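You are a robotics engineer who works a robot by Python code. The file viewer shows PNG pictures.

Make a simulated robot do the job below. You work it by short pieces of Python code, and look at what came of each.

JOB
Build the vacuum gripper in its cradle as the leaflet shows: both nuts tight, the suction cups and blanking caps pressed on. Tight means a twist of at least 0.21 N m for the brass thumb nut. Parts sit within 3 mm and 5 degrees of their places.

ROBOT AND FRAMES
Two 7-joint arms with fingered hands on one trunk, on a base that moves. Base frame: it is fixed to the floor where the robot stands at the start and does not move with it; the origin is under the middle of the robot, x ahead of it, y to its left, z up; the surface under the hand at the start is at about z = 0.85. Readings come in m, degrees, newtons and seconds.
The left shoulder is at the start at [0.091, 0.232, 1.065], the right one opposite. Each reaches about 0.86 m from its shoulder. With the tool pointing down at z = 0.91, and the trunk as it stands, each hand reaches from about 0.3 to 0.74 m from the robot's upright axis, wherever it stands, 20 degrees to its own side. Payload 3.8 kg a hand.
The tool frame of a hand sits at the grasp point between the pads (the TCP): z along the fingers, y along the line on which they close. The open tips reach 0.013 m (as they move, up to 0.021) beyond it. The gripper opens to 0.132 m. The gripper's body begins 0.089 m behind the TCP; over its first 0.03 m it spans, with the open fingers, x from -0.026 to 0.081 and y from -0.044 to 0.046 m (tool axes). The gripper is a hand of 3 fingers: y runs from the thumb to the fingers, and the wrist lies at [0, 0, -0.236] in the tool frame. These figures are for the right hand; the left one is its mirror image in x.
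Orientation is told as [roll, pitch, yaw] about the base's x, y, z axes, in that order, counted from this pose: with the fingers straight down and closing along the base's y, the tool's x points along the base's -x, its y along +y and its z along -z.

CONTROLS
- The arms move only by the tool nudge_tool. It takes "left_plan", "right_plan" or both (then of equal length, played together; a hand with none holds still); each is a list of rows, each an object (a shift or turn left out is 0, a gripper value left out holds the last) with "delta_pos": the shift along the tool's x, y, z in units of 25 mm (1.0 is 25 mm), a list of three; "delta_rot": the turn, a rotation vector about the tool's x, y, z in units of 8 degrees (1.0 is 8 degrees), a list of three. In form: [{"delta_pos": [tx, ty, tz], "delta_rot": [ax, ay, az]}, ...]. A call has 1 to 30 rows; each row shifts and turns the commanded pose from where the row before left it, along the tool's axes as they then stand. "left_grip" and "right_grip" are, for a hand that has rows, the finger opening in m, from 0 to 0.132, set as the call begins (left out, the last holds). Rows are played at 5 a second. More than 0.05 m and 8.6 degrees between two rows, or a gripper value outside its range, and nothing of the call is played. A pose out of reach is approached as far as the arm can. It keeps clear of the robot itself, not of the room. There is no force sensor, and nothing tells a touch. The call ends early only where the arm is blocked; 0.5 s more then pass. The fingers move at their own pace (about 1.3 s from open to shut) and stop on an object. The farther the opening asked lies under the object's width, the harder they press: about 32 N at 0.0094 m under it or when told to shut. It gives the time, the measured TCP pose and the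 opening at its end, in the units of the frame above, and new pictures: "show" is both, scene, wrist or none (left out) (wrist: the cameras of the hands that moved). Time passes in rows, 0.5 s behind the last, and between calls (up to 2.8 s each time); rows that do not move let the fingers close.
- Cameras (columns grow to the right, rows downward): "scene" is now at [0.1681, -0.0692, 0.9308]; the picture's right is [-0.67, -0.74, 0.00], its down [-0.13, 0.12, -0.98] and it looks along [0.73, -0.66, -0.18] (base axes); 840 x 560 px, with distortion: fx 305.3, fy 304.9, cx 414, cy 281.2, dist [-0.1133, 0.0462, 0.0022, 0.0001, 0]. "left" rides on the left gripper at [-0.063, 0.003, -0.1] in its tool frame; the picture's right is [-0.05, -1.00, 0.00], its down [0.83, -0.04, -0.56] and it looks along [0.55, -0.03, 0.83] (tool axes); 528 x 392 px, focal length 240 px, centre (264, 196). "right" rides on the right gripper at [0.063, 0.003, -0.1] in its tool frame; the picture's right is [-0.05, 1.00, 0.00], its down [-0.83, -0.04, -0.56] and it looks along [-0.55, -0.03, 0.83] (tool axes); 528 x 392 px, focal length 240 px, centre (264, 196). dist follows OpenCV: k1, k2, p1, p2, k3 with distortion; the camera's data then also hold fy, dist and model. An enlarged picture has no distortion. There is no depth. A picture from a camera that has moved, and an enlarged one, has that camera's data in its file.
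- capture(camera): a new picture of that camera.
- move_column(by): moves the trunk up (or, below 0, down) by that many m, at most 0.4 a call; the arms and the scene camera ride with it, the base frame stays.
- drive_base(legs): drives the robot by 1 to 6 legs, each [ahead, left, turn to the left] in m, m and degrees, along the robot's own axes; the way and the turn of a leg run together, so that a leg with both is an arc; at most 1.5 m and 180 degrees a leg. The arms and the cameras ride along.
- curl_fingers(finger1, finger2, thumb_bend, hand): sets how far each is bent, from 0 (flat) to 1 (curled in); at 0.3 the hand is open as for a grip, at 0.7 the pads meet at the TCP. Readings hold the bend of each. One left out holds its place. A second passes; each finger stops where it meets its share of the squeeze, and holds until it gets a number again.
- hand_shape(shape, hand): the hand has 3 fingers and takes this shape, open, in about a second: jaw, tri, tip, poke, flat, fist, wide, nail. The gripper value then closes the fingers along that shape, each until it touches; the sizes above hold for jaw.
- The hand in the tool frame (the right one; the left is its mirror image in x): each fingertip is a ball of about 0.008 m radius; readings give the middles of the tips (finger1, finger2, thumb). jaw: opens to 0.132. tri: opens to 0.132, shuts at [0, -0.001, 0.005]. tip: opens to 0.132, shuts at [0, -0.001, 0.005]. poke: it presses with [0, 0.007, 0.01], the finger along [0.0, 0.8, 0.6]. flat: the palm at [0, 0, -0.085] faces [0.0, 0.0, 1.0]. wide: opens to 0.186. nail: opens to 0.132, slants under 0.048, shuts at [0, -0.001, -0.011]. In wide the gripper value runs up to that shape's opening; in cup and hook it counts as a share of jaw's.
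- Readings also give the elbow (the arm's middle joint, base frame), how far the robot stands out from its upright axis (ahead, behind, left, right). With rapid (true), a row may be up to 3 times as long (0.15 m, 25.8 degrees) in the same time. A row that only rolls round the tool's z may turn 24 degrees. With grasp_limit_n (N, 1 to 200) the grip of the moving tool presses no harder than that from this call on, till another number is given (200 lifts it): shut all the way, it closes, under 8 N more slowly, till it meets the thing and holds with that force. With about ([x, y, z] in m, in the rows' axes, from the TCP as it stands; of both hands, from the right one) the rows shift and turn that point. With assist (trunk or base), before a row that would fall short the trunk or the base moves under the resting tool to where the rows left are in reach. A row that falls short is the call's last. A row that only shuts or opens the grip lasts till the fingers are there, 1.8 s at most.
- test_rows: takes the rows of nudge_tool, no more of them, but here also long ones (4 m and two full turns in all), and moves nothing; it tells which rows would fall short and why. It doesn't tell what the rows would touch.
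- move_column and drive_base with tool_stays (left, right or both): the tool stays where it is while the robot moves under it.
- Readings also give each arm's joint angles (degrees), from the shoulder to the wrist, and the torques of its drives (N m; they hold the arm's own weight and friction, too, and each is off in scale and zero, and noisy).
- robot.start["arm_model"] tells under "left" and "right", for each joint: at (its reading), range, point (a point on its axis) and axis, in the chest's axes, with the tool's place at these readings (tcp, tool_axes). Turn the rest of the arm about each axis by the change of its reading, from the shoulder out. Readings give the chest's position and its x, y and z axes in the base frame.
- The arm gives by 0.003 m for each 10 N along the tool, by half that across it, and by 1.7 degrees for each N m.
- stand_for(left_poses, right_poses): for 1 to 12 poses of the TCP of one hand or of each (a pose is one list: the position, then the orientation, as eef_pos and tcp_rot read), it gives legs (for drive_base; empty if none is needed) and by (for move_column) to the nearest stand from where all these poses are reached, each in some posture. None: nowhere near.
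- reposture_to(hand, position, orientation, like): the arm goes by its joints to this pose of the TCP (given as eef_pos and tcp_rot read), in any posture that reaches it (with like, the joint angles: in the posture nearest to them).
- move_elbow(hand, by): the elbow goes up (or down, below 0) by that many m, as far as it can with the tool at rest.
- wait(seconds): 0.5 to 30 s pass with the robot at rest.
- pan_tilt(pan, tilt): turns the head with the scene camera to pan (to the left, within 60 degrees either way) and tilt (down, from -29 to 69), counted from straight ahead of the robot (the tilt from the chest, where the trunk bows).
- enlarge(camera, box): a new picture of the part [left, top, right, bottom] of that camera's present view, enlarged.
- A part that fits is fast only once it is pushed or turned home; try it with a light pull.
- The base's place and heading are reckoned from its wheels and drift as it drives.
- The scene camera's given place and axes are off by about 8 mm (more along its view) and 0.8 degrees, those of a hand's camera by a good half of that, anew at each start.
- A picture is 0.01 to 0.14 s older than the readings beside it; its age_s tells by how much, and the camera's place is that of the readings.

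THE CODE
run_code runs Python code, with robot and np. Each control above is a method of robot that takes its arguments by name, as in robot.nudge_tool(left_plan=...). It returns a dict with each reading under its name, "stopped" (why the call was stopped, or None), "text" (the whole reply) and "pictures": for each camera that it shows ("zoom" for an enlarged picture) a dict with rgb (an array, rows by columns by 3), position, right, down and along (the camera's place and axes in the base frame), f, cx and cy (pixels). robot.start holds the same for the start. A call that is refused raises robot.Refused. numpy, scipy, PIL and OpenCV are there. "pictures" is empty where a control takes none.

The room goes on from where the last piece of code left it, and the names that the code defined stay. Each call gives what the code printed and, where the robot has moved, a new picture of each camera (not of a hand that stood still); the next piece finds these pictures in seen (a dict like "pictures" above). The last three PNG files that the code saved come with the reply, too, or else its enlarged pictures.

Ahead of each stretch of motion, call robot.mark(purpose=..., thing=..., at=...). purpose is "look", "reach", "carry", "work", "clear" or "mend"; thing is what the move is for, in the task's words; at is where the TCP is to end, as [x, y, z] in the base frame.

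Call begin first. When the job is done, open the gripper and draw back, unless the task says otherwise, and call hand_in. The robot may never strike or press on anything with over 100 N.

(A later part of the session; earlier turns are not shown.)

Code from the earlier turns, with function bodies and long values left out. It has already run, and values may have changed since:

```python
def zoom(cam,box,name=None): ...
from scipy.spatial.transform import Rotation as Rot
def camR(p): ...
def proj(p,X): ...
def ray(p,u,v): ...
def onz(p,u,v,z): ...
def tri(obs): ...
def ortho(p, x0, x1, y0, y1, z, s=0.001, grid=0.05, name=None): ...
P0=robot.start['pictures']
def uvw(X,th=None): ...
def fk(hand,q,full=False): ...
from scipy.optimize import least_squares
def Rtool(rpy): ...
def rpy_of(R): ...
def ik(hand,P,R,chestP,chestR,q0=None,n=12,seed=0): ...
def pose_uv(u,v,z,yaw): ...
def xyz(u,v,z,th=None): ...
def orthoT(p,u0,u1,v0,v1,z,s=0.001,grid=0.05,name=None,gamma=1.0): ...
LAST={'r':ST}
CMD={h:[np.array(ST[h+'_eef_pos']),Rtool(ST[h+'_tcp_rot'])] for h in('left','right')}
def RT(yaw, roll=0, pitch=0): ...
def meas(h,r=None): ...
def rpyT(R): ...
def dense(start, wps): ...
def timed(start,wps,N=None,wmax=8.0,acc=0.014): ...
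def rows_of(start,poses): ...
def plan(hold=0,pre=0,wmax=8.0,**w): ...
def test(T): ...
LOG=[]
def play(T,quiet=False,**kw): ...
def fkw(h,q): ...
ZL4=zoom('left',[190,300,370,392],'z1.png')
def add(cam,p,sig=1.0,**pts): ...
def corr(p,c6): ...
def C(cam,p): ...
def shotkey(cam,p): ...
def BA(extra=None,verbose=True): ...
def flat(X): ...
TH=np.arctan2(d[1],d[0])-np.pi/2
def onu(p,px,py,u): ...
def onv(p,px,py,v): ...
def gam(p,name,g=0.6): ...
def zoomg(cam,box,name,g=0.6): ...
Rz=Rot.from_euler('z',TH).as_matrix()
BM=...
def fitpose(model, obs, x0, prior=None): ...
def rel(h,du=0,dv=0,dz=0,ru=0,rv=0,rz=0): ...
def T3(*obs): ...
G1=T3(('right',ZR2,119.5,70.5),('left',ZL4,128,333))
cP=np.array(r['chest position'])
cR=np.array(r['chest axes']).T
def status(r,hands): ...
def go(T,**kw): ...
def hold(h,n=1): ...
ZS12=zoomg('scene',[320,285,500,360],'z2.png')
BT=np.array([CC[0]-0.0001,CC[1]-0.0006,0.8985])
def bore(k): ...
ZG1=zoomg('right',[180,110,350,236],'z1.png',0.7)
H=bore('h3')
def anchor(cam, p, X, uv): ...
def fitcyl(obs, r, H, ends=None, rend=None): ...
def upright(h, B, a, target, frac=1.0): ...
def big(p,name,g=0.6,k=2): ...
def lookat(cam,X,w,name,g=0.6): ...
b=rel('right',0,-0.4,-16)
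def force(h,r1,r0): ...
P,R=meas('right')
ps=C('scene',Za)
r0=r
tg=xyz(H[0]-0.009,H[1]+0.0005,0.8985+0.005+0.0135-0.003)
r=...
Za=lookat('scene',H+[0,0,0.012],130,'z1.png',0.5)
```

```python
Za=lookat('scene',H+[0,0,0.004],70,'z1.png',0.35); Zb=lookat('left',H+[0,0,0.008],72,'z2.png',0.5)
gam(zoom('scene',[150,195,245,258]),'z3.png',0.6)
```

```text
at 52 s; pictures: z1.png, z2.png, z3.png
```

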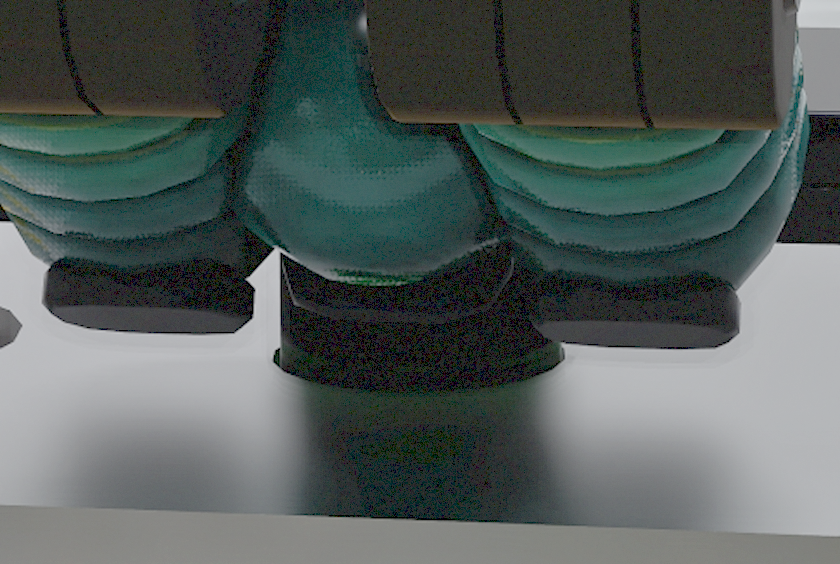

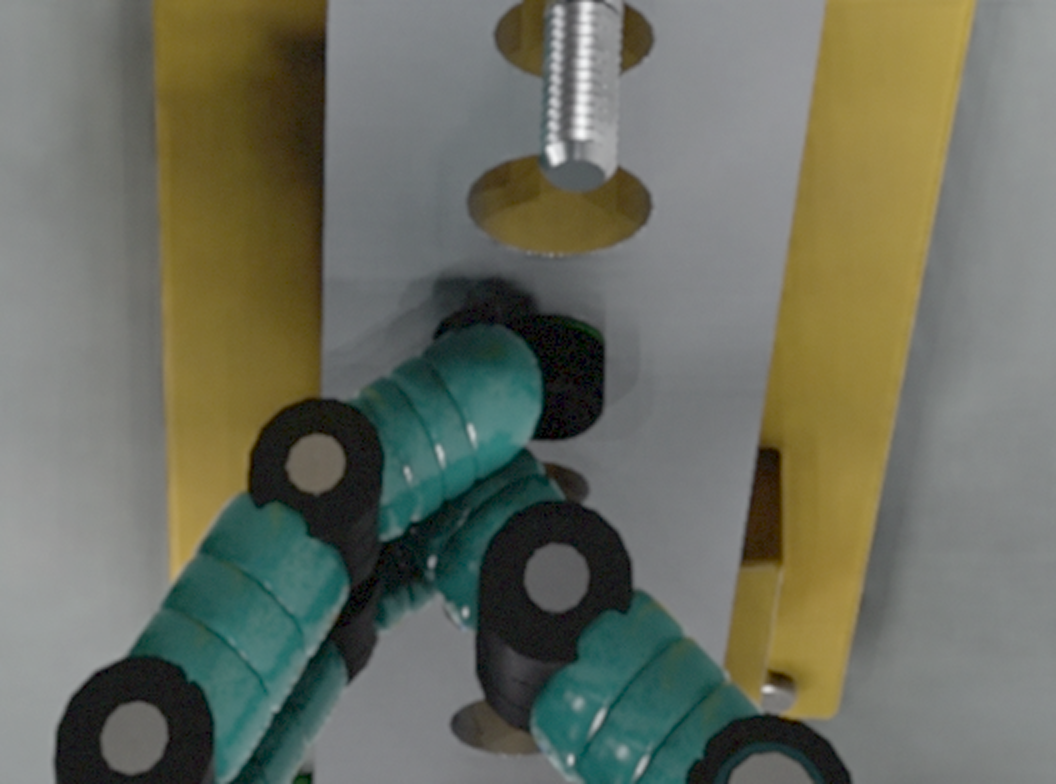

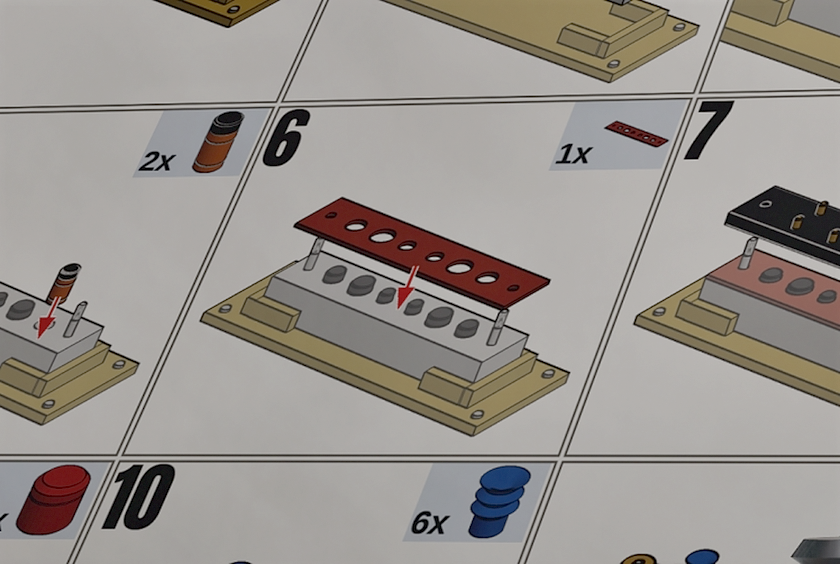

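```python
ps=C('scene',ZS12); t=onu(ps,420,298.5,BT[0]-0.028); s=onu(ps,420,545,BT[0]-0.028); print('seam depth',t[2]-s[2],t)
gam(zoom('scene',[262,168,336,218]),'z1.png',0.6)
gam(zoom('scene',[118,205,192,255]),'z2.png',0.6)
im=P0['scene']; 
```

```text
seam depth 0.02803863443951815 [ 0.3358 -0.3454  0.8988]
at 55 s; pictures: z1.png, z2.png
```

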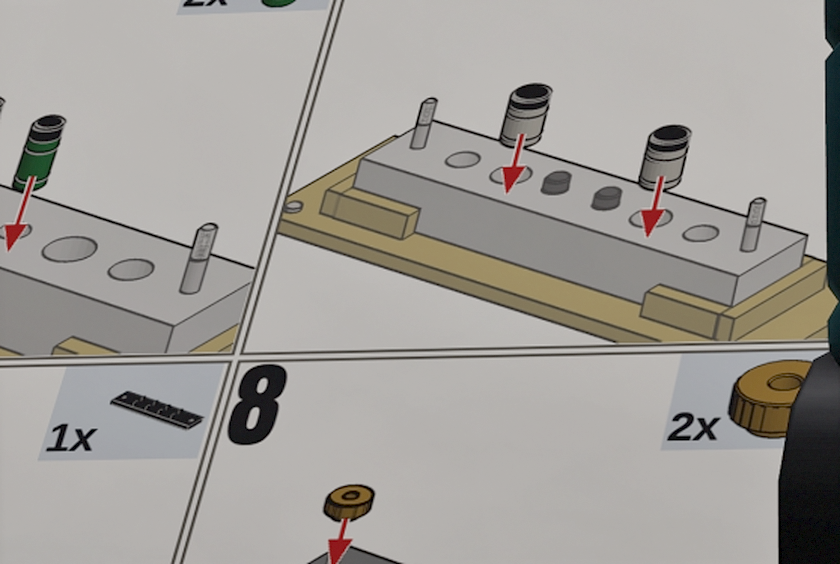

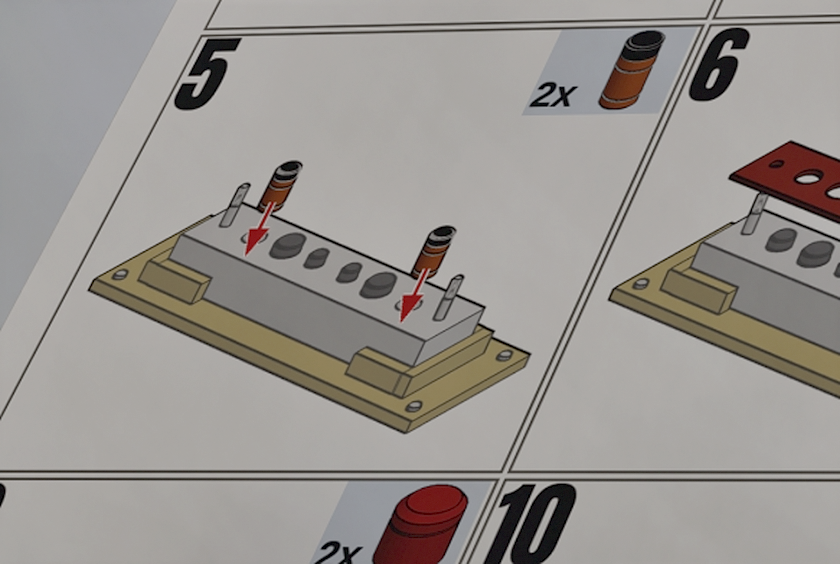

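```python
tg=xyz(H[0]+0.001,H[1]+0.0005,0.9105)
robot.mark(purpose='work',thing='green cartridge',at=list(tg))
r=go(plan(right=[(xyz(H[0]-0.007,H[1]+0.0005,0.927),RT(90),0.008,0.004),(xyz(H[0]+0.001,H[1]+0.0005,0.927),RT(90),0.008,0.004),(tg,RT(90),0.004)]))
print(force('right',r,r0))
Za=lookat('scene',H+[0,0,0.004],70,'z1.png',0.35); Zb=lookat('left',H+[0,0,0.008],72,'z2.png',0.5)
```

```text
right t 57.3 uvz [ 0.3654 -0.3347  0.9199] rpy [-0.4 -0.4 90.2] | meas-cmd mm [0.6 0.  9.4] deg [ 0.4 -0.4 -0.2] gap 0.0
   q [140.1, 54.9, -86.6, 124.1, -68.0, 78.7, 115.5] tq [7.17, 0.02, 1.05, -0.12, 0.4, -0.33, 0.02] 
   tips [[0.0112, -0.0018, 0.0027], [-0.0124, -0.0009, 0.0033], [0.0009, 0.0019, -0.0013]] bend [0.74, 0.74, 0.76]
[ -2.2   1.3 -17.3]
at 57 s; pictures: scene, right, z1.png, z2.png
```

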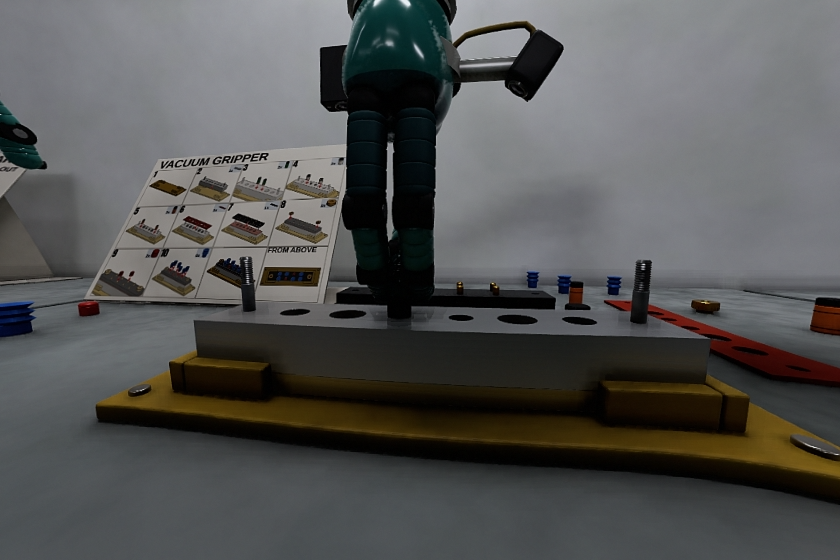

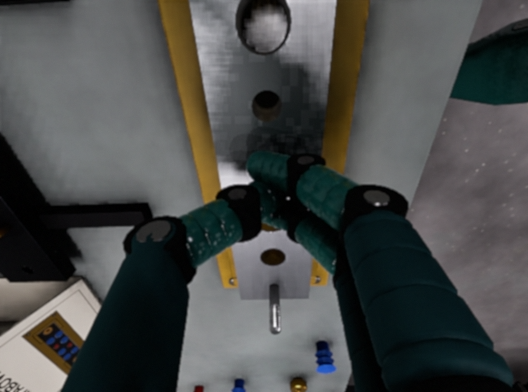

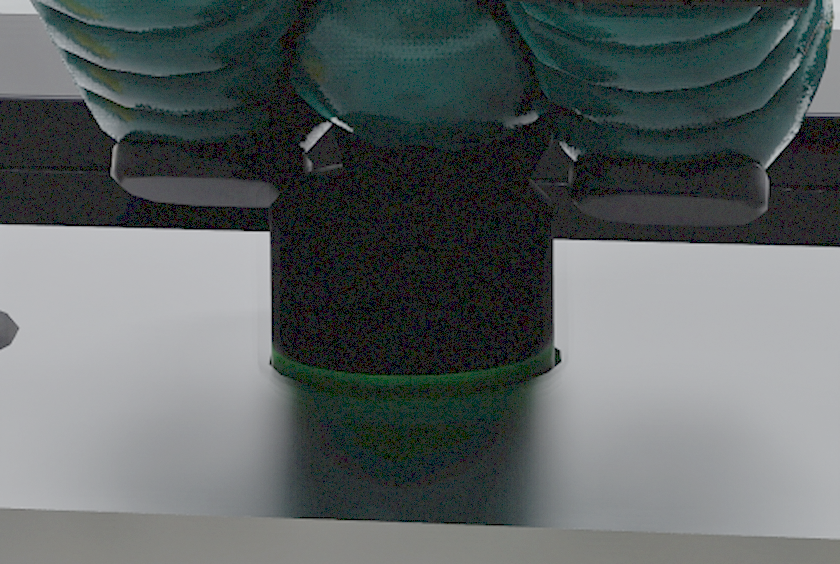

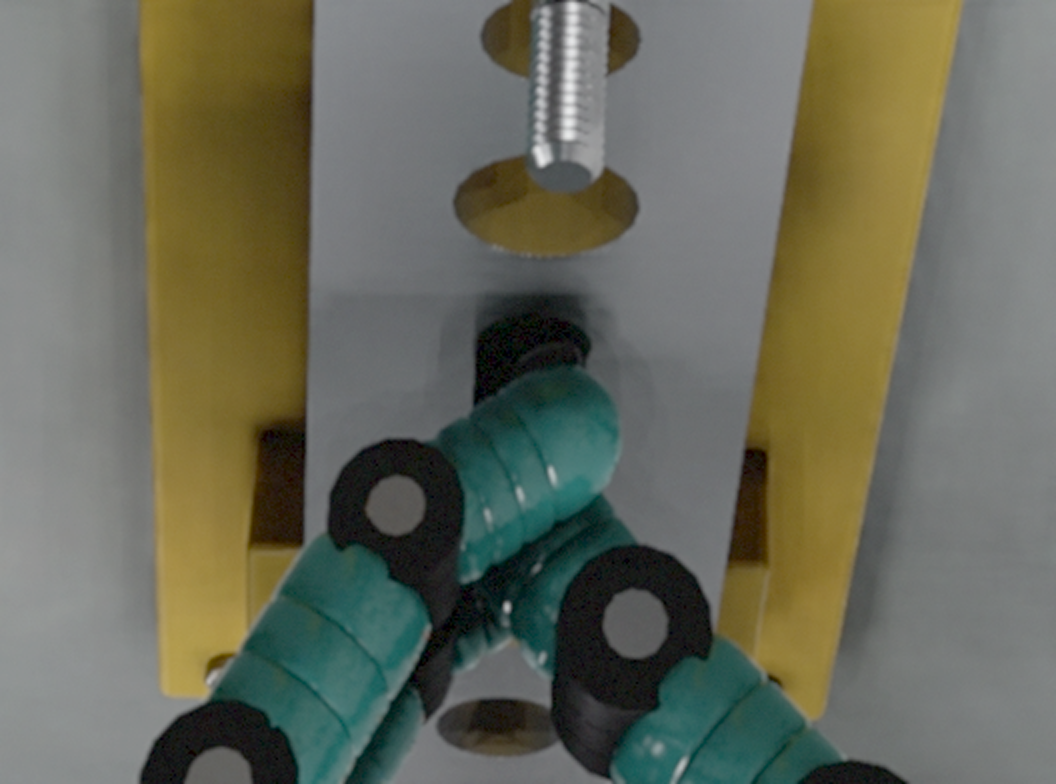

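```python
print('cup near right',uvw(onz(C('left',ZL4),79,345,0.85)),uvw(onz(C('left',ZL4),75.5,380,0.88)))
tg=xyz(H[0],H[1]-0.02,0.975)
robot.mark(purpose='clear',thing='green cartridge',at=list(tg))
r=go(plan(right=[(xyz(H[0],H[1],0.95),RT(90),0.02,0.015),(tg,RT(90),0.025)]),quiet=True)
def leg_to(u,v,hd):
    x,y,h0=LAST['r']['robot x, y, heading']; h0=np.radians(h0); th=np.radians(hd)+TH-h0
    d=Rot.from_euler('z',-h0).apply(xyz(u,v,0)-[x,y,0])[:2]
    V=np.eye(2) if abs(th)<1e-3 else np.array([[np.sin(th),-(1-np.cos(th))],[1-np.cos(th),np.sin(th)]])/th
    a=np.linalg.solve(V,d); return [float(a[0]),float(a[1]),float(np.degrees(th))]
def sync(r):
    global cP,cR
    LAST['r']=r
    for h in('left','right'): CMD[h]=list(meas(h,r))
    cP=np.array(r['chest position']); cR=np.array(r['chest axes']).T
    x,y,h=r['robot x, y, heading']; print('robot',uvw([x,y,0]),h-np.degrees(TH),'chest',r['chest position'],r['stands out'])
lg=leg_to(-0.04,-0.353,0); print(lg)
robot.mark(purpose='reach',thing='green cartridge',at=list(xyz(0.325,-0.41,0.975)))
r=robot.drive_base(legs=[lg],tool_stays='left'); sync(r); status(r,['left','right'])
r=robot.pan_tilt(pan=0,tilt=6); LAST['r']=r
```

```text
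cup near right [ 0.2814 -0.7046  0.85  ] [ 0.2833 -0.6973  0.88  ]
[-0.036344967665126994, 0.07462117210894384, -19.28554716934318]
robot [-0.0401 -0.3546  0.    ] -0.014452830656821902 chest [-0.111, -0.3326, 1.0488] [0.486, 0.28, 0.607, 0.416]
left t 62.2 uvz [0.3595 0.0459 1.03  ] rpy [ 0.   0.  90.7] | meas-cmd mm [0. 0. 0.] deg [0. 0. 0.] gap 0.1318
   q [137.0, 108.3, -79.4, 110.0, -65.5, 109.5, 36.0] tq [7.5, -1.96, 4.71, -0.45, -0.17, -0.06, -0.14] 
   tips [[-0.0118, 0.074, 0.0048], [0.0123, 0.0745, 0.0039], [-0.0003, -0.0748, 0.0041]] bend [0.3, 0.3, 0.3]
right t 62.2 uvz [ 0.3142 -0.4079  0.9753] rpy [-0.2 -0.1 70.8] | meas-cmd mm [0. 0. 0.] deg [0. 0. 0.] gap 0.0
   q [145.8, 59.8, -82.9, 123.2, -59.3, 84.5, 112.0] tq [11.61, 1.4, 4.72, -2.94, 0.0, 0.15, 0.03] 
   tips [[0.0119, -0.0012, 0.0023], [-0.0115, -0.0022, 0.0027], [0.0009, 0.0019, -0.0013]] bend [0.74, 0.74, 0.76]
at 63 s; pictures: scene, right
```

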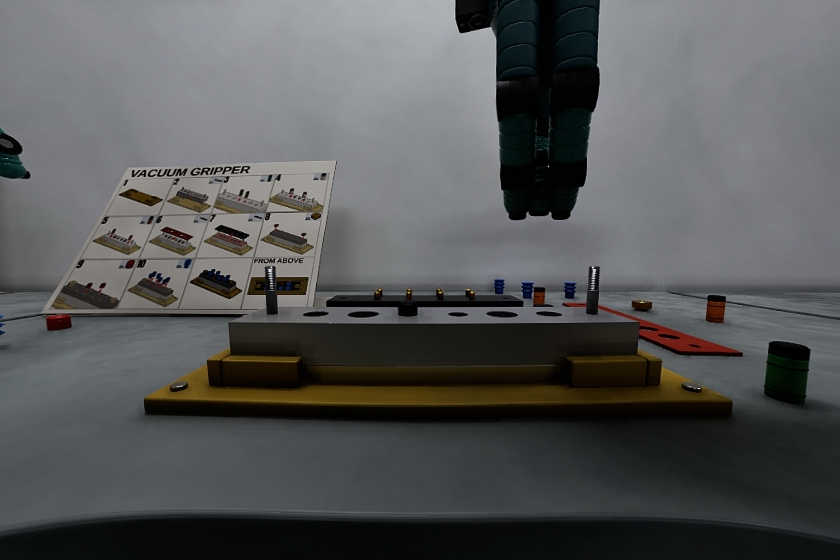

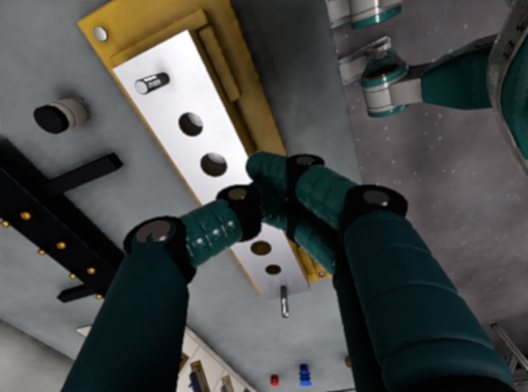

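```python
Za=zoomg('scene',[135,255,425,420],'z1.png'); Zb=zoomg('scene',[430,255,830,420],'z2.png')
Zc=zoom('right',[70,10,290,190]); big(Zc,'z3.png',0.9)
for z in(Za,Zb): print({k:proj(C('scene',z),xyz(*bore(k))).round(1) for k in BM})
print({k:(2*proj(C('right',Zc),xyz(*bore(k)))).round(1) for k in BM})
```

```text
{'h1': array([538.9, 210.6]), 'h2': array([670.1, 210.5]), 'h3': array([790.3, 210.5]), 'h4': array([925.8, 210.4]), 'h5': array([1046.5,  210.4]), 'h6': array([1178.8,  210.3]), 'sL': array([409.1,  80.6]), 'sR': array([1311.2,   79.1]), 'cLN': array([284.9, 235.3]), 'cRN': array([1449.2,  234.9]), 'cLF': array([403.9, 191.6]), 'cRF': array([1305.7,  191. ])}
{'h1': array([-233.6,  230. ]), 'h2': array([-136.,  230.]), 'h3': array([-46.6, 229.9]), 'h4': array([ 54.2, 229.9]), 'h5': array([144. , 229.8]), 'h6': array([242.4, 229.8]), 'sL': array([-330.1,  133.3]), 'sR': array([340.9, 132.2]), 'cLN': array([-422.5,  248.4]), 'cRN': array([443.5, 248.1]), 'cLF': array([-334. ,  215.9]), 'cRF': array([336.8, 215.5])}
{'h1': array([ 932.3, 1123.5]), 'h2': array([ 879.2, 1030.2]), 'h3': array([823.4, 932.2]), 'h4': array([750.3, 803.9]), 'h5': array([673.8, 669.4]), 'h6': array([573.9, 494. ]), 'sL': array([ 984.1, 1325.6]), 'sR': array([359.6, 330.8]), 'cLN': array([1095.2, 1214. ]), 'cRN': array([556.9,  83. ]), 'cLF': array([ 902.3, 1258.6]), 'cRF': array([236.4, 253.3])}
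at 63 s; pictures: z1.png, z2.png, z3.png
```

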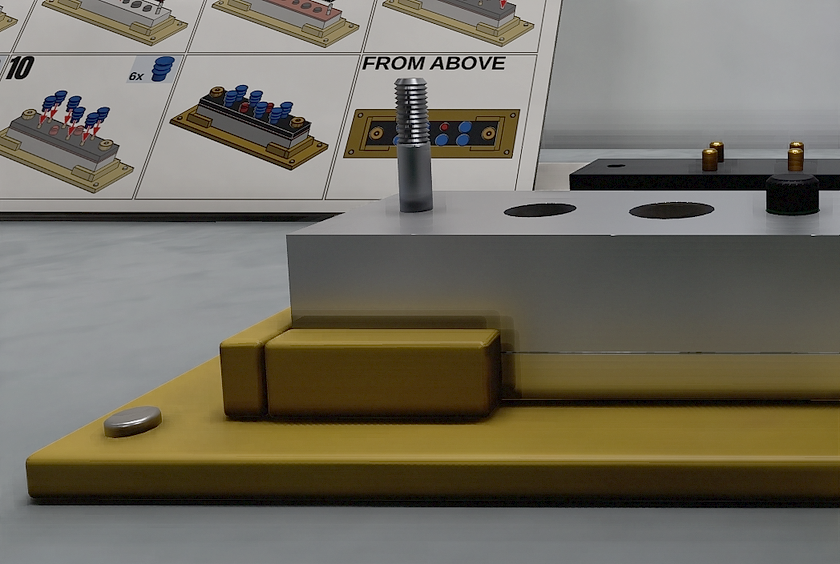

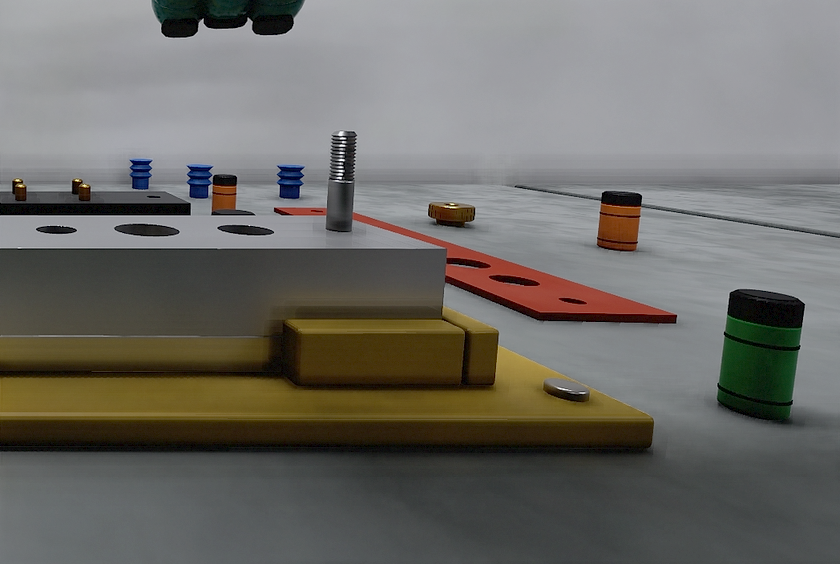

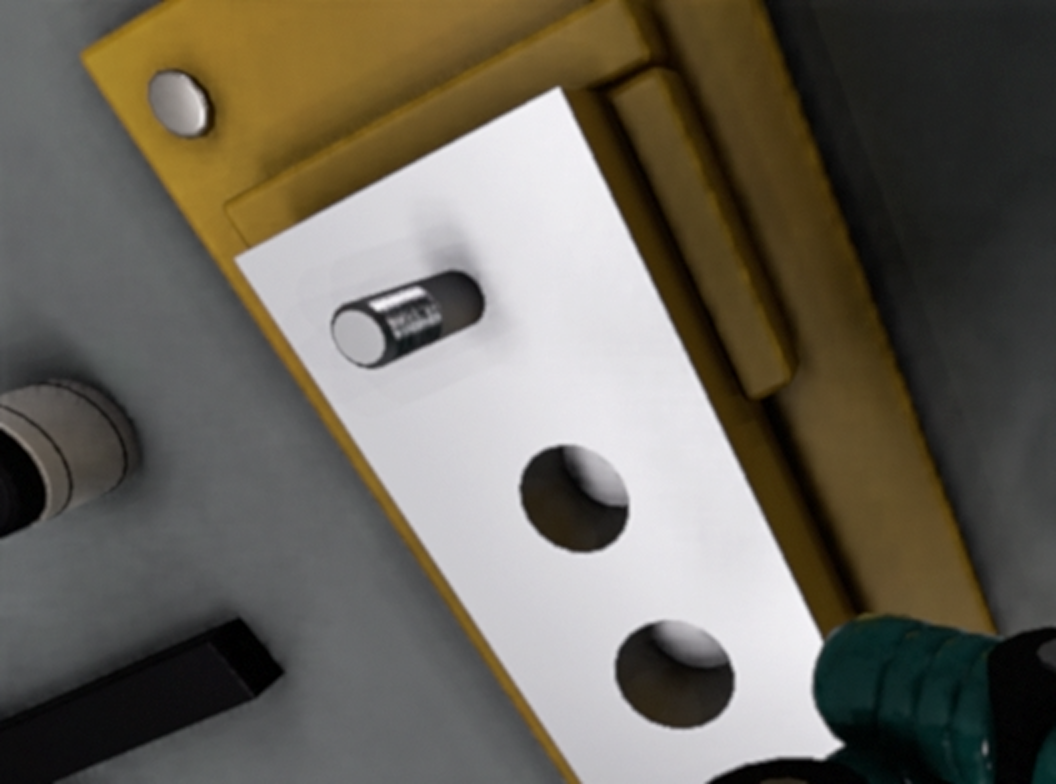

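```python
CAMT={'right':(np.array([0.063,0.003,-0.1]),),'left':(np.array([-0.063,0.003,-0.1]),)}
def intool(h,X,r=None):
    P,R=meas(h,r); return R.T@(X-P)
for lg_,_ in LOG:
    if abs(lg_['t']-36.1)<0.05: rg=lg_
print('grasp centre as seen',intool('right',onz(C('right',ZG1),289,258,0.886),rg)*1000)
print('G1',uvw(onz(C('scene',Zb),767,295,0.886)),G1, onu(C('scene',Zb),767,295,G1[0]))
G1[:]=[0.3315,-0.5808,0.886]
pre=xyz(G1[0]+0.002,G1[1],0.925)
robot.mark(purpose='reach',thing='green cartridge',at=list(pre))
r=go(plan(right=[(xyz(G1[0]+0.002,G1[1]+0.03,0.965),RT(90),0.04,0.03),(pre,RT(90),0.02)]),right_grip=0.04)
def topview(X,w=130,name='z1.png',h='right',g=0.6): return lookat(h,X,w,name,g)
Zc=topview(G1); Za=lookat('scene',G1+[0,0,0.015],200,'z2.png')
print(2*proj(C('right',Zc),xyz(*G1)),proj(C('scene',Za),xyz(*G1)))
```

```text
grasp centre as seen [-1.6419  3.5464 -3.5   ]
G1 [ 0.3282 -0.5796  0.886 ] [ 0.3313 -0.5808  0.8831] [ 0.3313 -0.5837  0.885 ]
right t 65.5 uvz [ 0.3351 -0.5813  0.9246] rpy [-0.2  0.  90.5] | meas-cmd mm [ 1.6 -0.5 -0.4] deg [ 0.2 -0.  -0.5] gap 0.0389
   q [130.9, 92.1, -82.3, 133.9, -68.2, 87.9, 69.5] tq [8.55, 0.45, 4.78, -2.36, 0.01, 0.22, 0.07] 
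   tips [[0.0117, 0.0286, 0.006], [-0.0117, 0.0283, 0.0049], [0.0004, -0.0288, 0.0035]] bend [0.58, 0.58, 0.58]
[527.1822 390.1857] [628.3786 375.2142]
at 66 s; pictures: scene, right, z1.png, z2.png
```

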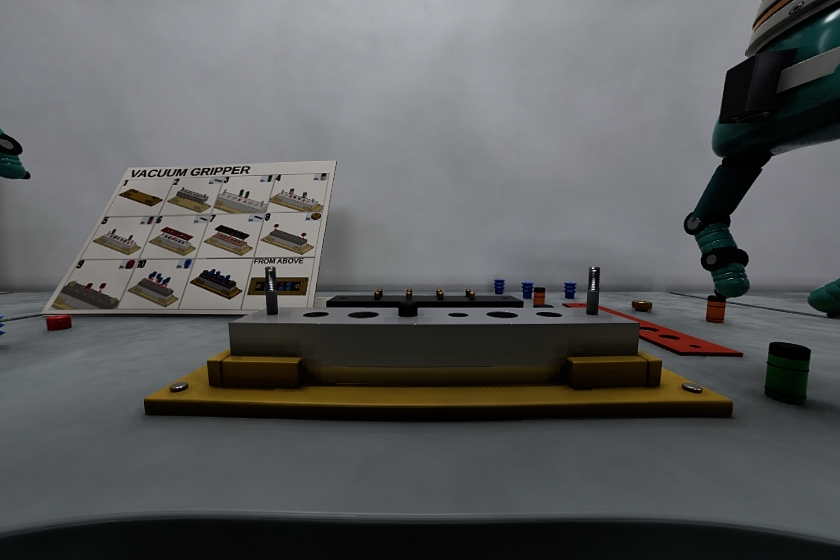

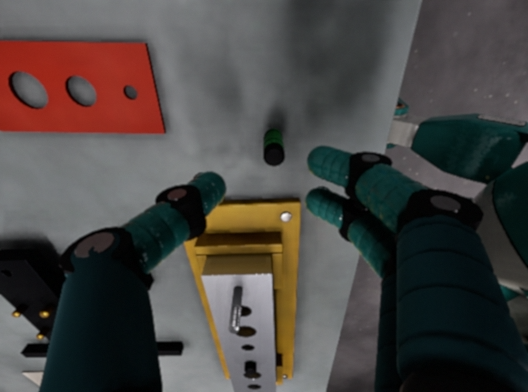

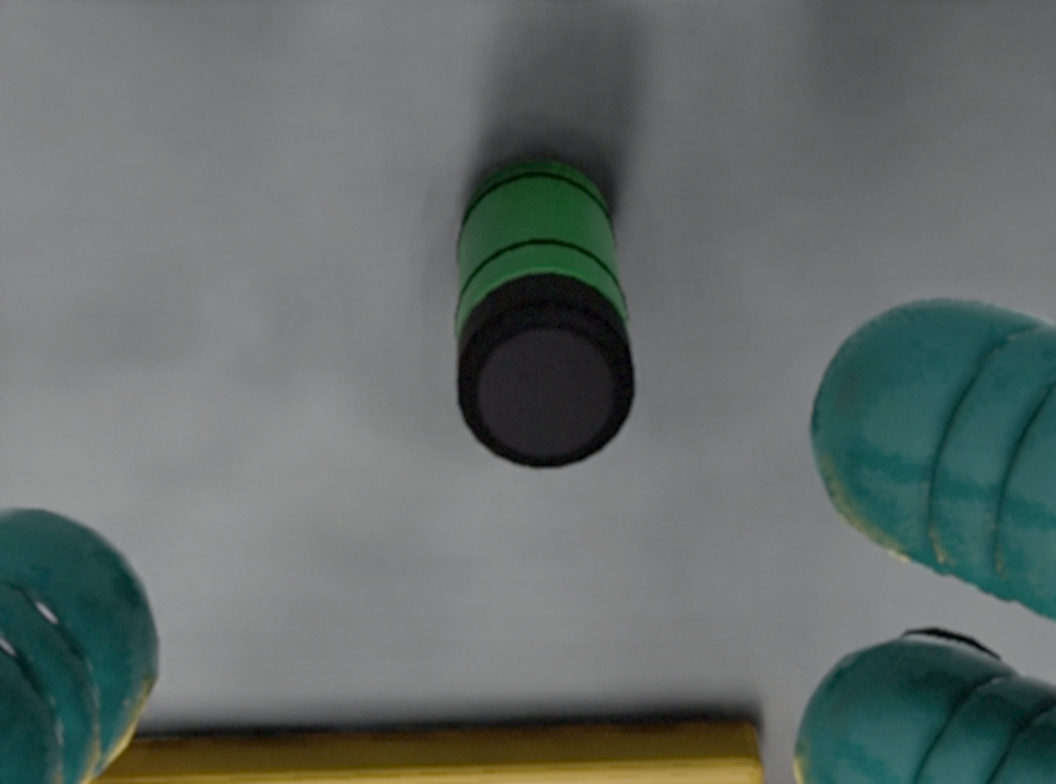

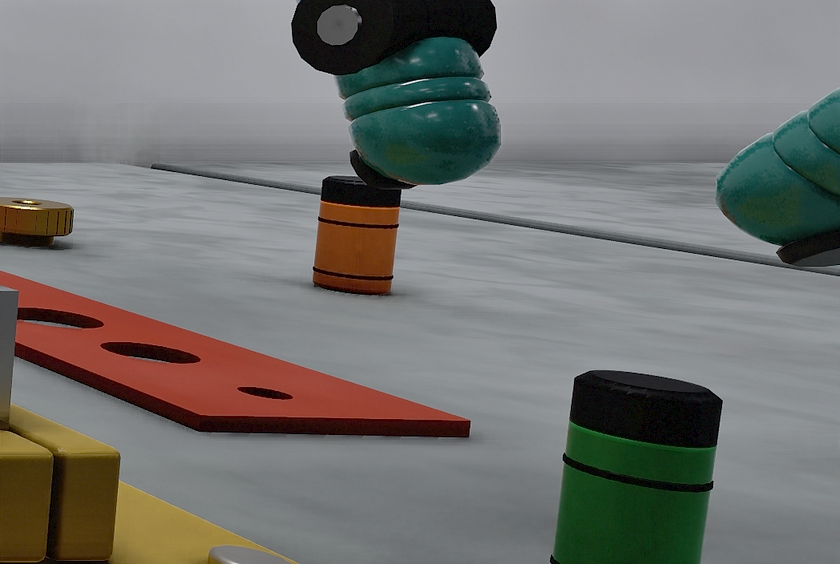

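```python
GC={'right':np.array([-0.0016,0.0033]),'left':np.array([0.0,0.003])}
def centre_on(h,Z,uv,ztop,ztcp,dy=0.0,k=2):
    X=onz(C(h,Z),uv[0]/k,uv[1]/k,ztop); t=intool(h,X); e=t[:2]-GC[h]-[0,dy]
    P,R=CMD[h]; d=R@np.array([e[0],e[1],0]); print('part',uvw(X),'shift',(uvw(d)*1000).round(1))
    Pn=P+d; Pn[2]=ztcp; Pm=Pn.copy(); Pm[2]=ztop+0.018
    return Pm,Pn,R
Pm,Pn,R=centre_on('right',Zc,(546,393),0.886,0.8845)
robot.mark(purpose='reach',thing='green cartridge',at=list(Pn))
r=go(plan(right=[(Pm,R,0.012,0.005),(Pn,R,0.01)]),right_grip=0.026,quiet=True)
r=play(hold('right'),right_grip=0.002,grasp_limit_n=7)
Zc=zoom('right',[180,110,350,236]); big(Zc,'z1.png')
```

```text
part [ 0.3301 -0.5805  0.886 ] shift [-1.8 -0.8  0. ]
right t 68.6 uvz [ 0.3325 -0.582   0.8847] rpy [-0.2  0.  90.4] | meas-cmd mm [ 0.8 -0.4  0.2] deg [ 0.2 -0.  -0.4] gap 0.0041
   q [125.5, 91.7, -84.3, 136.6, -74.4, 83.2, 71.0] tq [8.3, 1.29, 4.68, -1.62, 0.01, 0.14, 0.04] 
   tips [[0.0123, 0.0097, 0.0054], [-0.0122, 0.01, 0.004], [-0.0005, -0.0099, 0.004]] bend [0.69, 0.69, 0.69]
at 69 s; pictures: scene, right, z1.png
```

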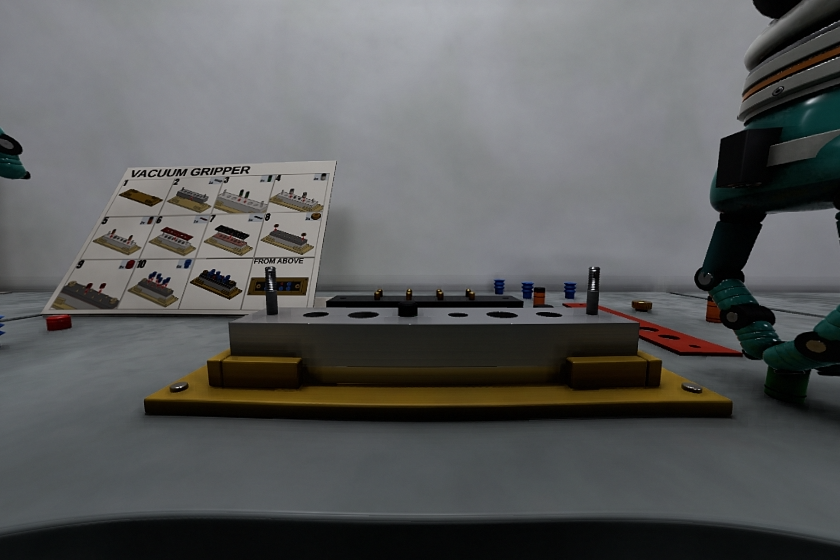

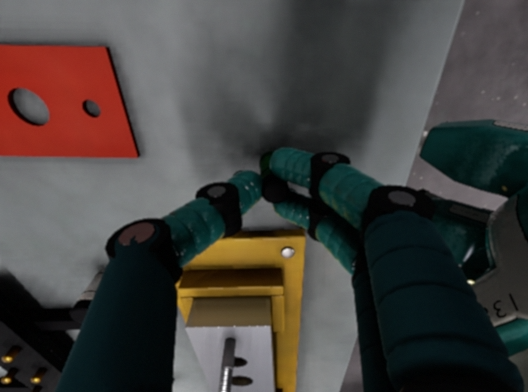

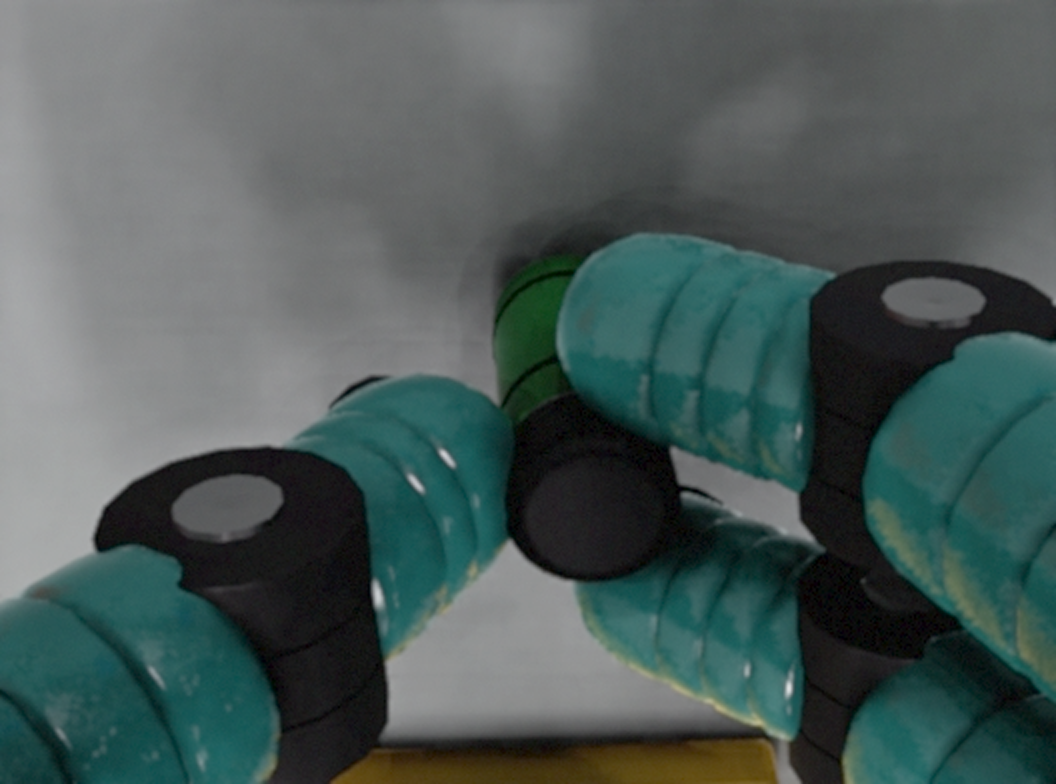

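```python
def carry_to(h,H,thing,zt=0.978,hover=0.0365,off=(0.0035,-0.0005),R=None,**kw):
    P=uvw(CMD[h][0]); R=CMD[h][1] if R is None else R
    tg=xyz(H[0]+off[0],H[1]+off[1],H[2]+hover)
    robot.mark(purpose='carry',thing=thing,at=list(tg))
    T=plan(**{h:[(xyz(P[0],P[1],zt),CMD[h][1],0.025,0.035),(xyz(H[0]+off[0],H[1]+off[1],zt),R,0.04,0.025),(tg,R,0.012)]})
    return go(T,**kw)
def views(H,dz=0.012,ws=110,wl=72,left=True):
    Za=lookat('scene',H+[0,0,dz],ws,'z1.png',0.5); Zb=lookat('left',H+[0,0,dz],wl,'z2.png',0.5) if left else None
    return Za,Zb
H=bore('h4')
r=carry_to('right',H,'green cartridge',hover=0.038)
Za,Zb=views(H)
```

```text
right t 71.6 uvz [ 0.3687 -0.3734  0.9364] rpy [-0.2  0.  90.4] | meas-cmd mm [ 1.4 -1.8 -0.1] deg [ 0.2 -0.  -0.4] gap 0.0005
   q [139.1, 51.4, -84.3, 112.3, -67.0, 84.2, 89.0] tq [13.3, 2.89, 5.33, -2.07, -0.03, 0.09, 0.06] 
   tips [[0.0121, 0.0051, 0.0044], [-0.012, 0.0046, 0.0035], [0.0002, -0.0041, 0.0016]] bend [0.72, 0.71, 0.73]
at 72 s; pictures: scene, right, z1.png, z2.png
```

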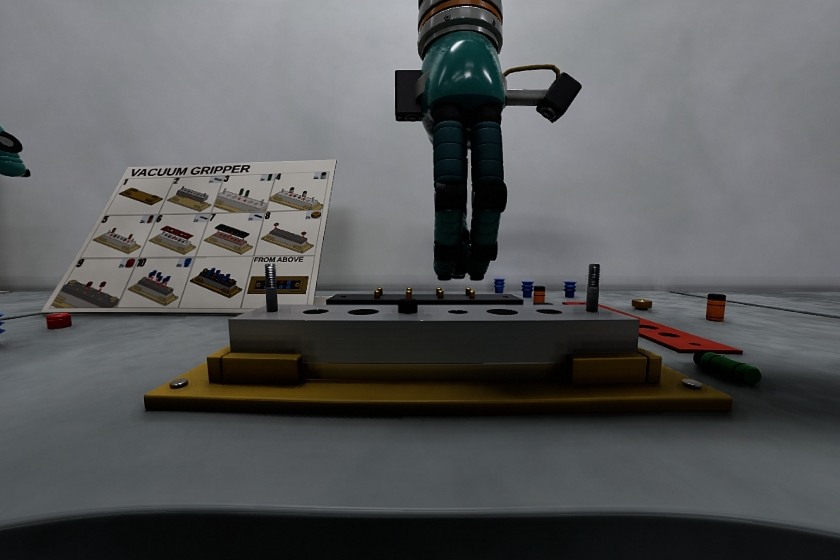

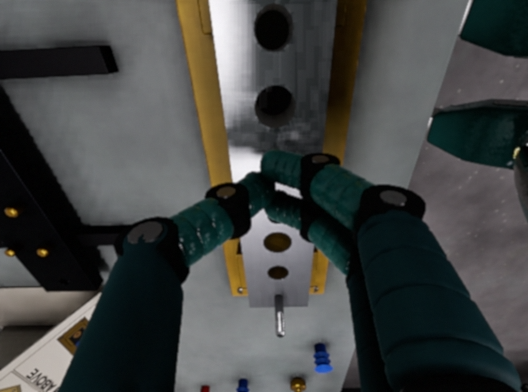

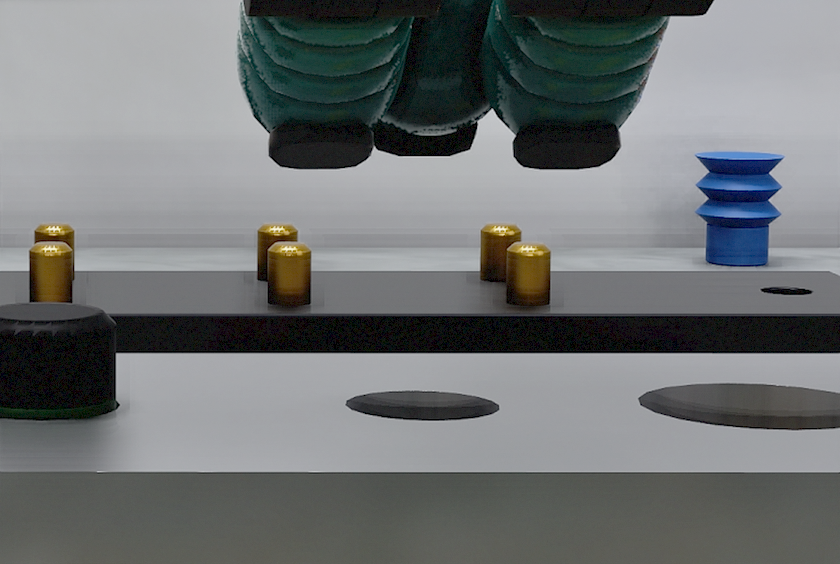

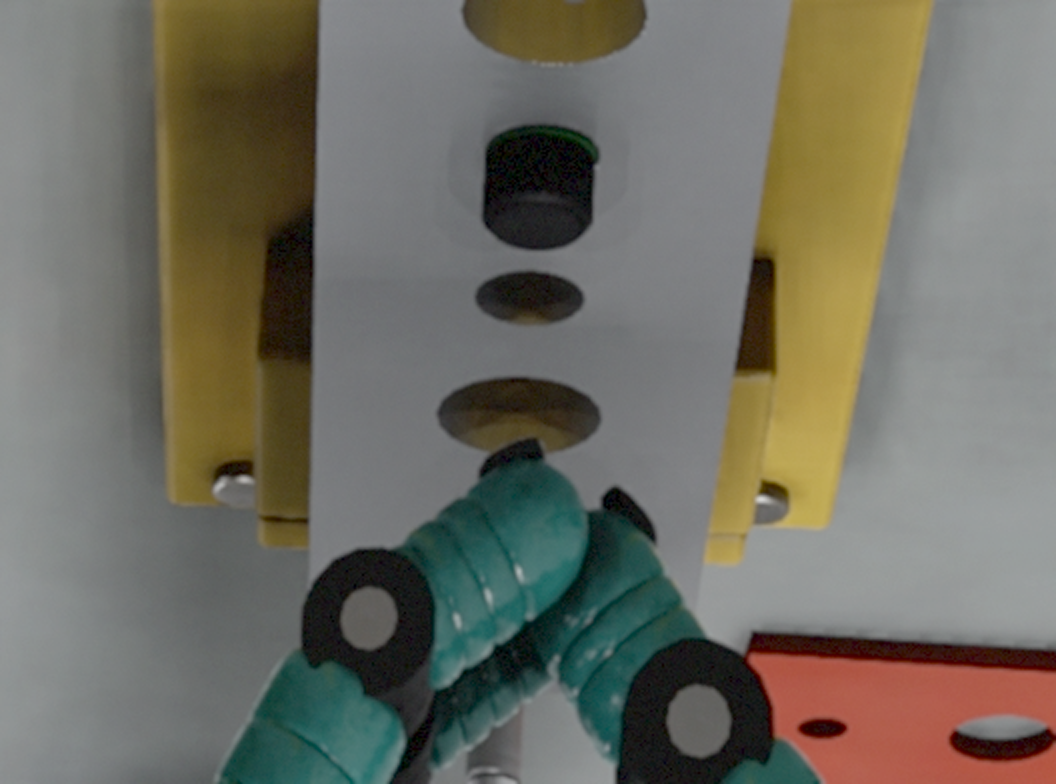

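```python
Za=zoomg('scene',[670,325,790,405],'z1.png',0.5)
pl=robot.capture(camera='left')['pictures']['left']
Zb=lookat('left',np.array([0.36,-0.58,0.857]),80,'z2.png',0.5)
print(uvw(onz(C('scene',seen['scene']),700,361,0.857)),uvw(onz(C('scene',seen['scene']),753,375,0.857)))
```

```text
[ 0.3674 -0.5668  0.857 ] [ 0.3421 -0.5781  0.857 ]
at 72 s; pictures: z1.png, z2.png
```

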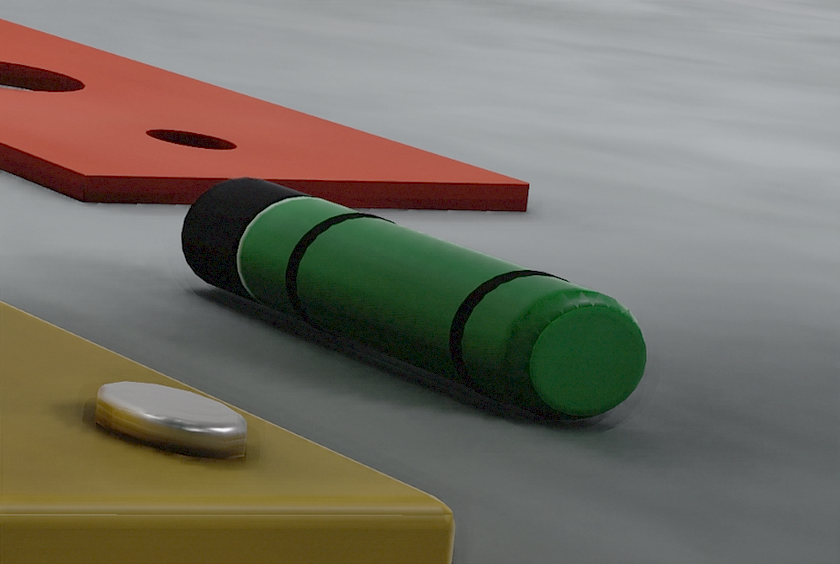

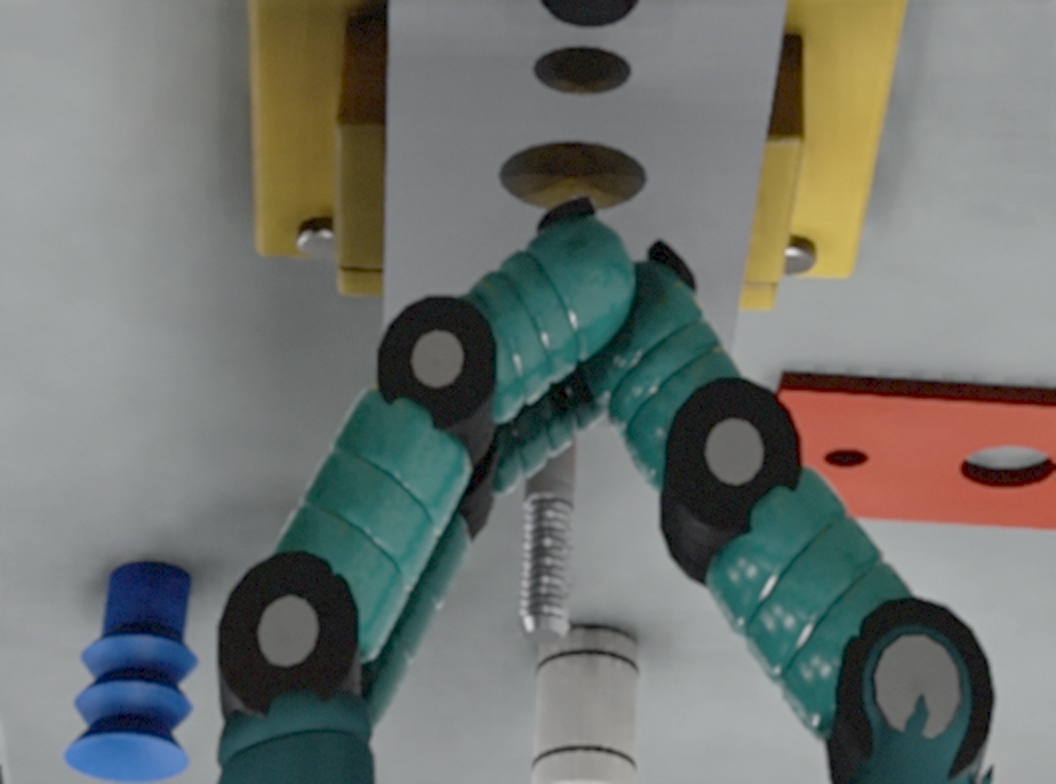

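```python
ps=C('scene',Za)
foot=uvw(onz(ps,587,359,0.857)); ring=uvw(onz(ps,243,233,0.857)); print(foot,ring)
def fit_lying(obs,ends,x0,r=0.00695,zc=0.857):
    def f(x):
        A=xyz(x[0],x[1],zc); a=xyz(np.cos(x[2]),np.sin(x[2]),0); res=[]
        for p,pts in obs:
            for uv in pts:
                d=ray(p,*uv); n=np.cross(d,a); n/=np.linalg.norm(n); res.append((abs((p['position']-A)@n)-r)*1000)
        for p,uv,s in ends:
            d=ray(p,*uv); e=A+a*s-p['position']; res+=list((e-d*(e@d))*1000)
        return np.array(res)
    o=least_squares(f,x0,x_scale=[.001,.001,.03]); print(o.x[:2],np.degrees(o.x[2]),o.fun.round(2)); return o.x
xl=fit_lying([(ps,[(320,199),(400,224),(500,257),(260,304),(350,342),(450,380)])],[(ps,(587,359),0)],[0.337,-0.578,0.3])
dcap=np.array([np.cos(xl[2]),np.sin(xl[2]),0]); cpin=np.array([xl[0],xl[1],0.8605])+dcap*0.029
def pinchR(opt,lean,beta,up):
    # lean: horizontal unit vector toward the wrist; up: True if the unused finger's side (m) points up
    lean=np.array([lean[0],lean[1],0.]);lean/=np.linalg.norm(lean); b=np.radians(beta)
    z=-lean*np.sin(b)-np.array([0,0,1])*np.cos(b); m=(-lean*np.cos(b)+np.array([0,0,1])*np.sin(b))*(1 if up else -1)
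    mt=np.array([0.907,0.421,0]) if opt=='A' else np.array([-0.907,0.421,0]); mt/=np.linalg.norm(mt)
    return Rz@np.array([m,np.cross(z,m),z]).T@np.array([mt,np.cross([0,0,1],mt),[0,0,1]])
ct={'A':np.array([-0.006,0,0.0045]),'B':np.array([0.006,0,0.0045])}
qn=np.array(r['right_joint angles'])
for opt,b in(('A',40),('A',45),('B',35)):
    R1=pinchR(opt,dcap,b,True); P1_=xyz(*cpin)-R1@ct[opt]
    for q7 in(120,-60):
        q0=qn.copy();q0[6]=q7; e,q=ik('right',P1_,R1,cP,cR,q0=q0)[0]; print(opt,b,'pick',round(e,2),q.round(0),uvw(fkw('right',q)[2][3]).round(2))
    for lean in((0.57,-0.82),(0.8,-0.6)):
        R2=pinchR(opt,lean,90-b,False); P2_=xyz(*(H+[0,0,0.03]))-R2@ct[opt]
        for q7 in(120,-60):
            q0=qn.copy();q0[6]=q7; e,q=ik('right',P2_,R2,cP,cR,q0=q0)[0]; print('    ins',lean,round(e,2),q.round(0),uvw(fkw('right',q)[2][3]).round(2),np.degrees(Rot.from_matrix(R1.T@R2).as_rotvec()).round(0))
```

```text
[ 0.3403 -0.5755  0.857 ] [ 0.3753 -0.576   0.857 ]
[ 0.3403 -0.5754] 0.0893770103779045 [-0.16 -0.01 -0.01 -0.18  0.09 -0.04  0.    0.01 -0.02]
A 40 pick 0.0 [ 127.   69. -104.   95.  -46.   99.  111.] [ 0.31 -0.77  1.14]
A 40 pick 19.43 [  85.   54.  -31.  126.  -53.  115. -172.] [ 0.31 -0.76  0.96]
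    ins (0.57, -0.82) 0.0 [109.  67. -70. 105. -39.  68.  -5.] [ 0.31 -0.78  1.08] [  10.  -50. -132.]
    ins (0.57, -0.82) 0.0 [110.  67. -72. 105. -39.  68.  -6.] [ 0.31 -0.78  1.08] [  10.  -50. -132.]
    ins (0.8, -0.6) 0.0 [116.  58. -78.  92. -34.  83. -22.] [ 0.34 -0.73  1.09] [   3.  -38. -149.]
    ins (0.8, -0.6) 0.0 [116.  58. -78.  92. -34.  83. -22.] [ 0.34 -0.73  1.09] [   3.  -38. -149.]
A 45 pick 0.0 [ 127.   66. -106.   90.  -43.  102.  108.] [ 0.32 -0.76  1.13]
A 45 pick 19.86 [  83.   53.  -30.  123.  -50.  115. -172.] [ 0.31 -0.76  0.95]
    ins (0.57, -0.82) 0.0 [110.  66. -69. 107. -45.  70.  -0.] [ 0.32 -0.77  1.08] [  21.  -45. -133.]
    ins (0.57, -0.82) 0.0 [110.  66. -69. 107. -44.  70.  -0.] [ 0.32 -0.77  1.08] [  21.  -45. -133.]
    ins (0.8, -0.6) 0.0 [118.  58. -78.  95. -38.  82. -19.] [ 0.34 -0.73  1.1 ] [  15.  -32. -150.]
    ins (0.8, -0.6) 0.0 [118.  58. -78.  95. -38.  82. -19.] [ 0.34 -0.73  1.1 ] [  15.  -32. -150.]
B 35 pick 0.0 [123.  71. -95.  99. -51.  99. -15.] [ 0.3  -0.78  1.13]
B 35 pick 0.0 [125.  71. -98.  99. -50.  97. -15.] [ 0.3  -0.78  1.13]
    ins (0.57, -0.82) 0.0 [ 157.   55. -144.  104.   17.   60.  172.] [ 0.3  -0.69  1.25] [  42.   35. -131.]
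    ins (0.57, -0.82) 0.0 [  93.   63.  -51.  105.  -45.   75. -131.] [ 0.31 -0.78  1.01] [  42.   35. -131.]
    ins (0.8, -0.6) 0.0 [ 148.   49. -133.   91.    6.   76.  172.] [ 0.33 -0.66  1.22] [  39.   21. -148.]
    ins (0.8, -0.6) 0.0 [ 100.   53.  -55.   91.  -43.   92. -144.] [ 0.34 -0.73  1.01] [  39.   21. -148.]
at 72 s; pictures: none, as the robot has not moved
```

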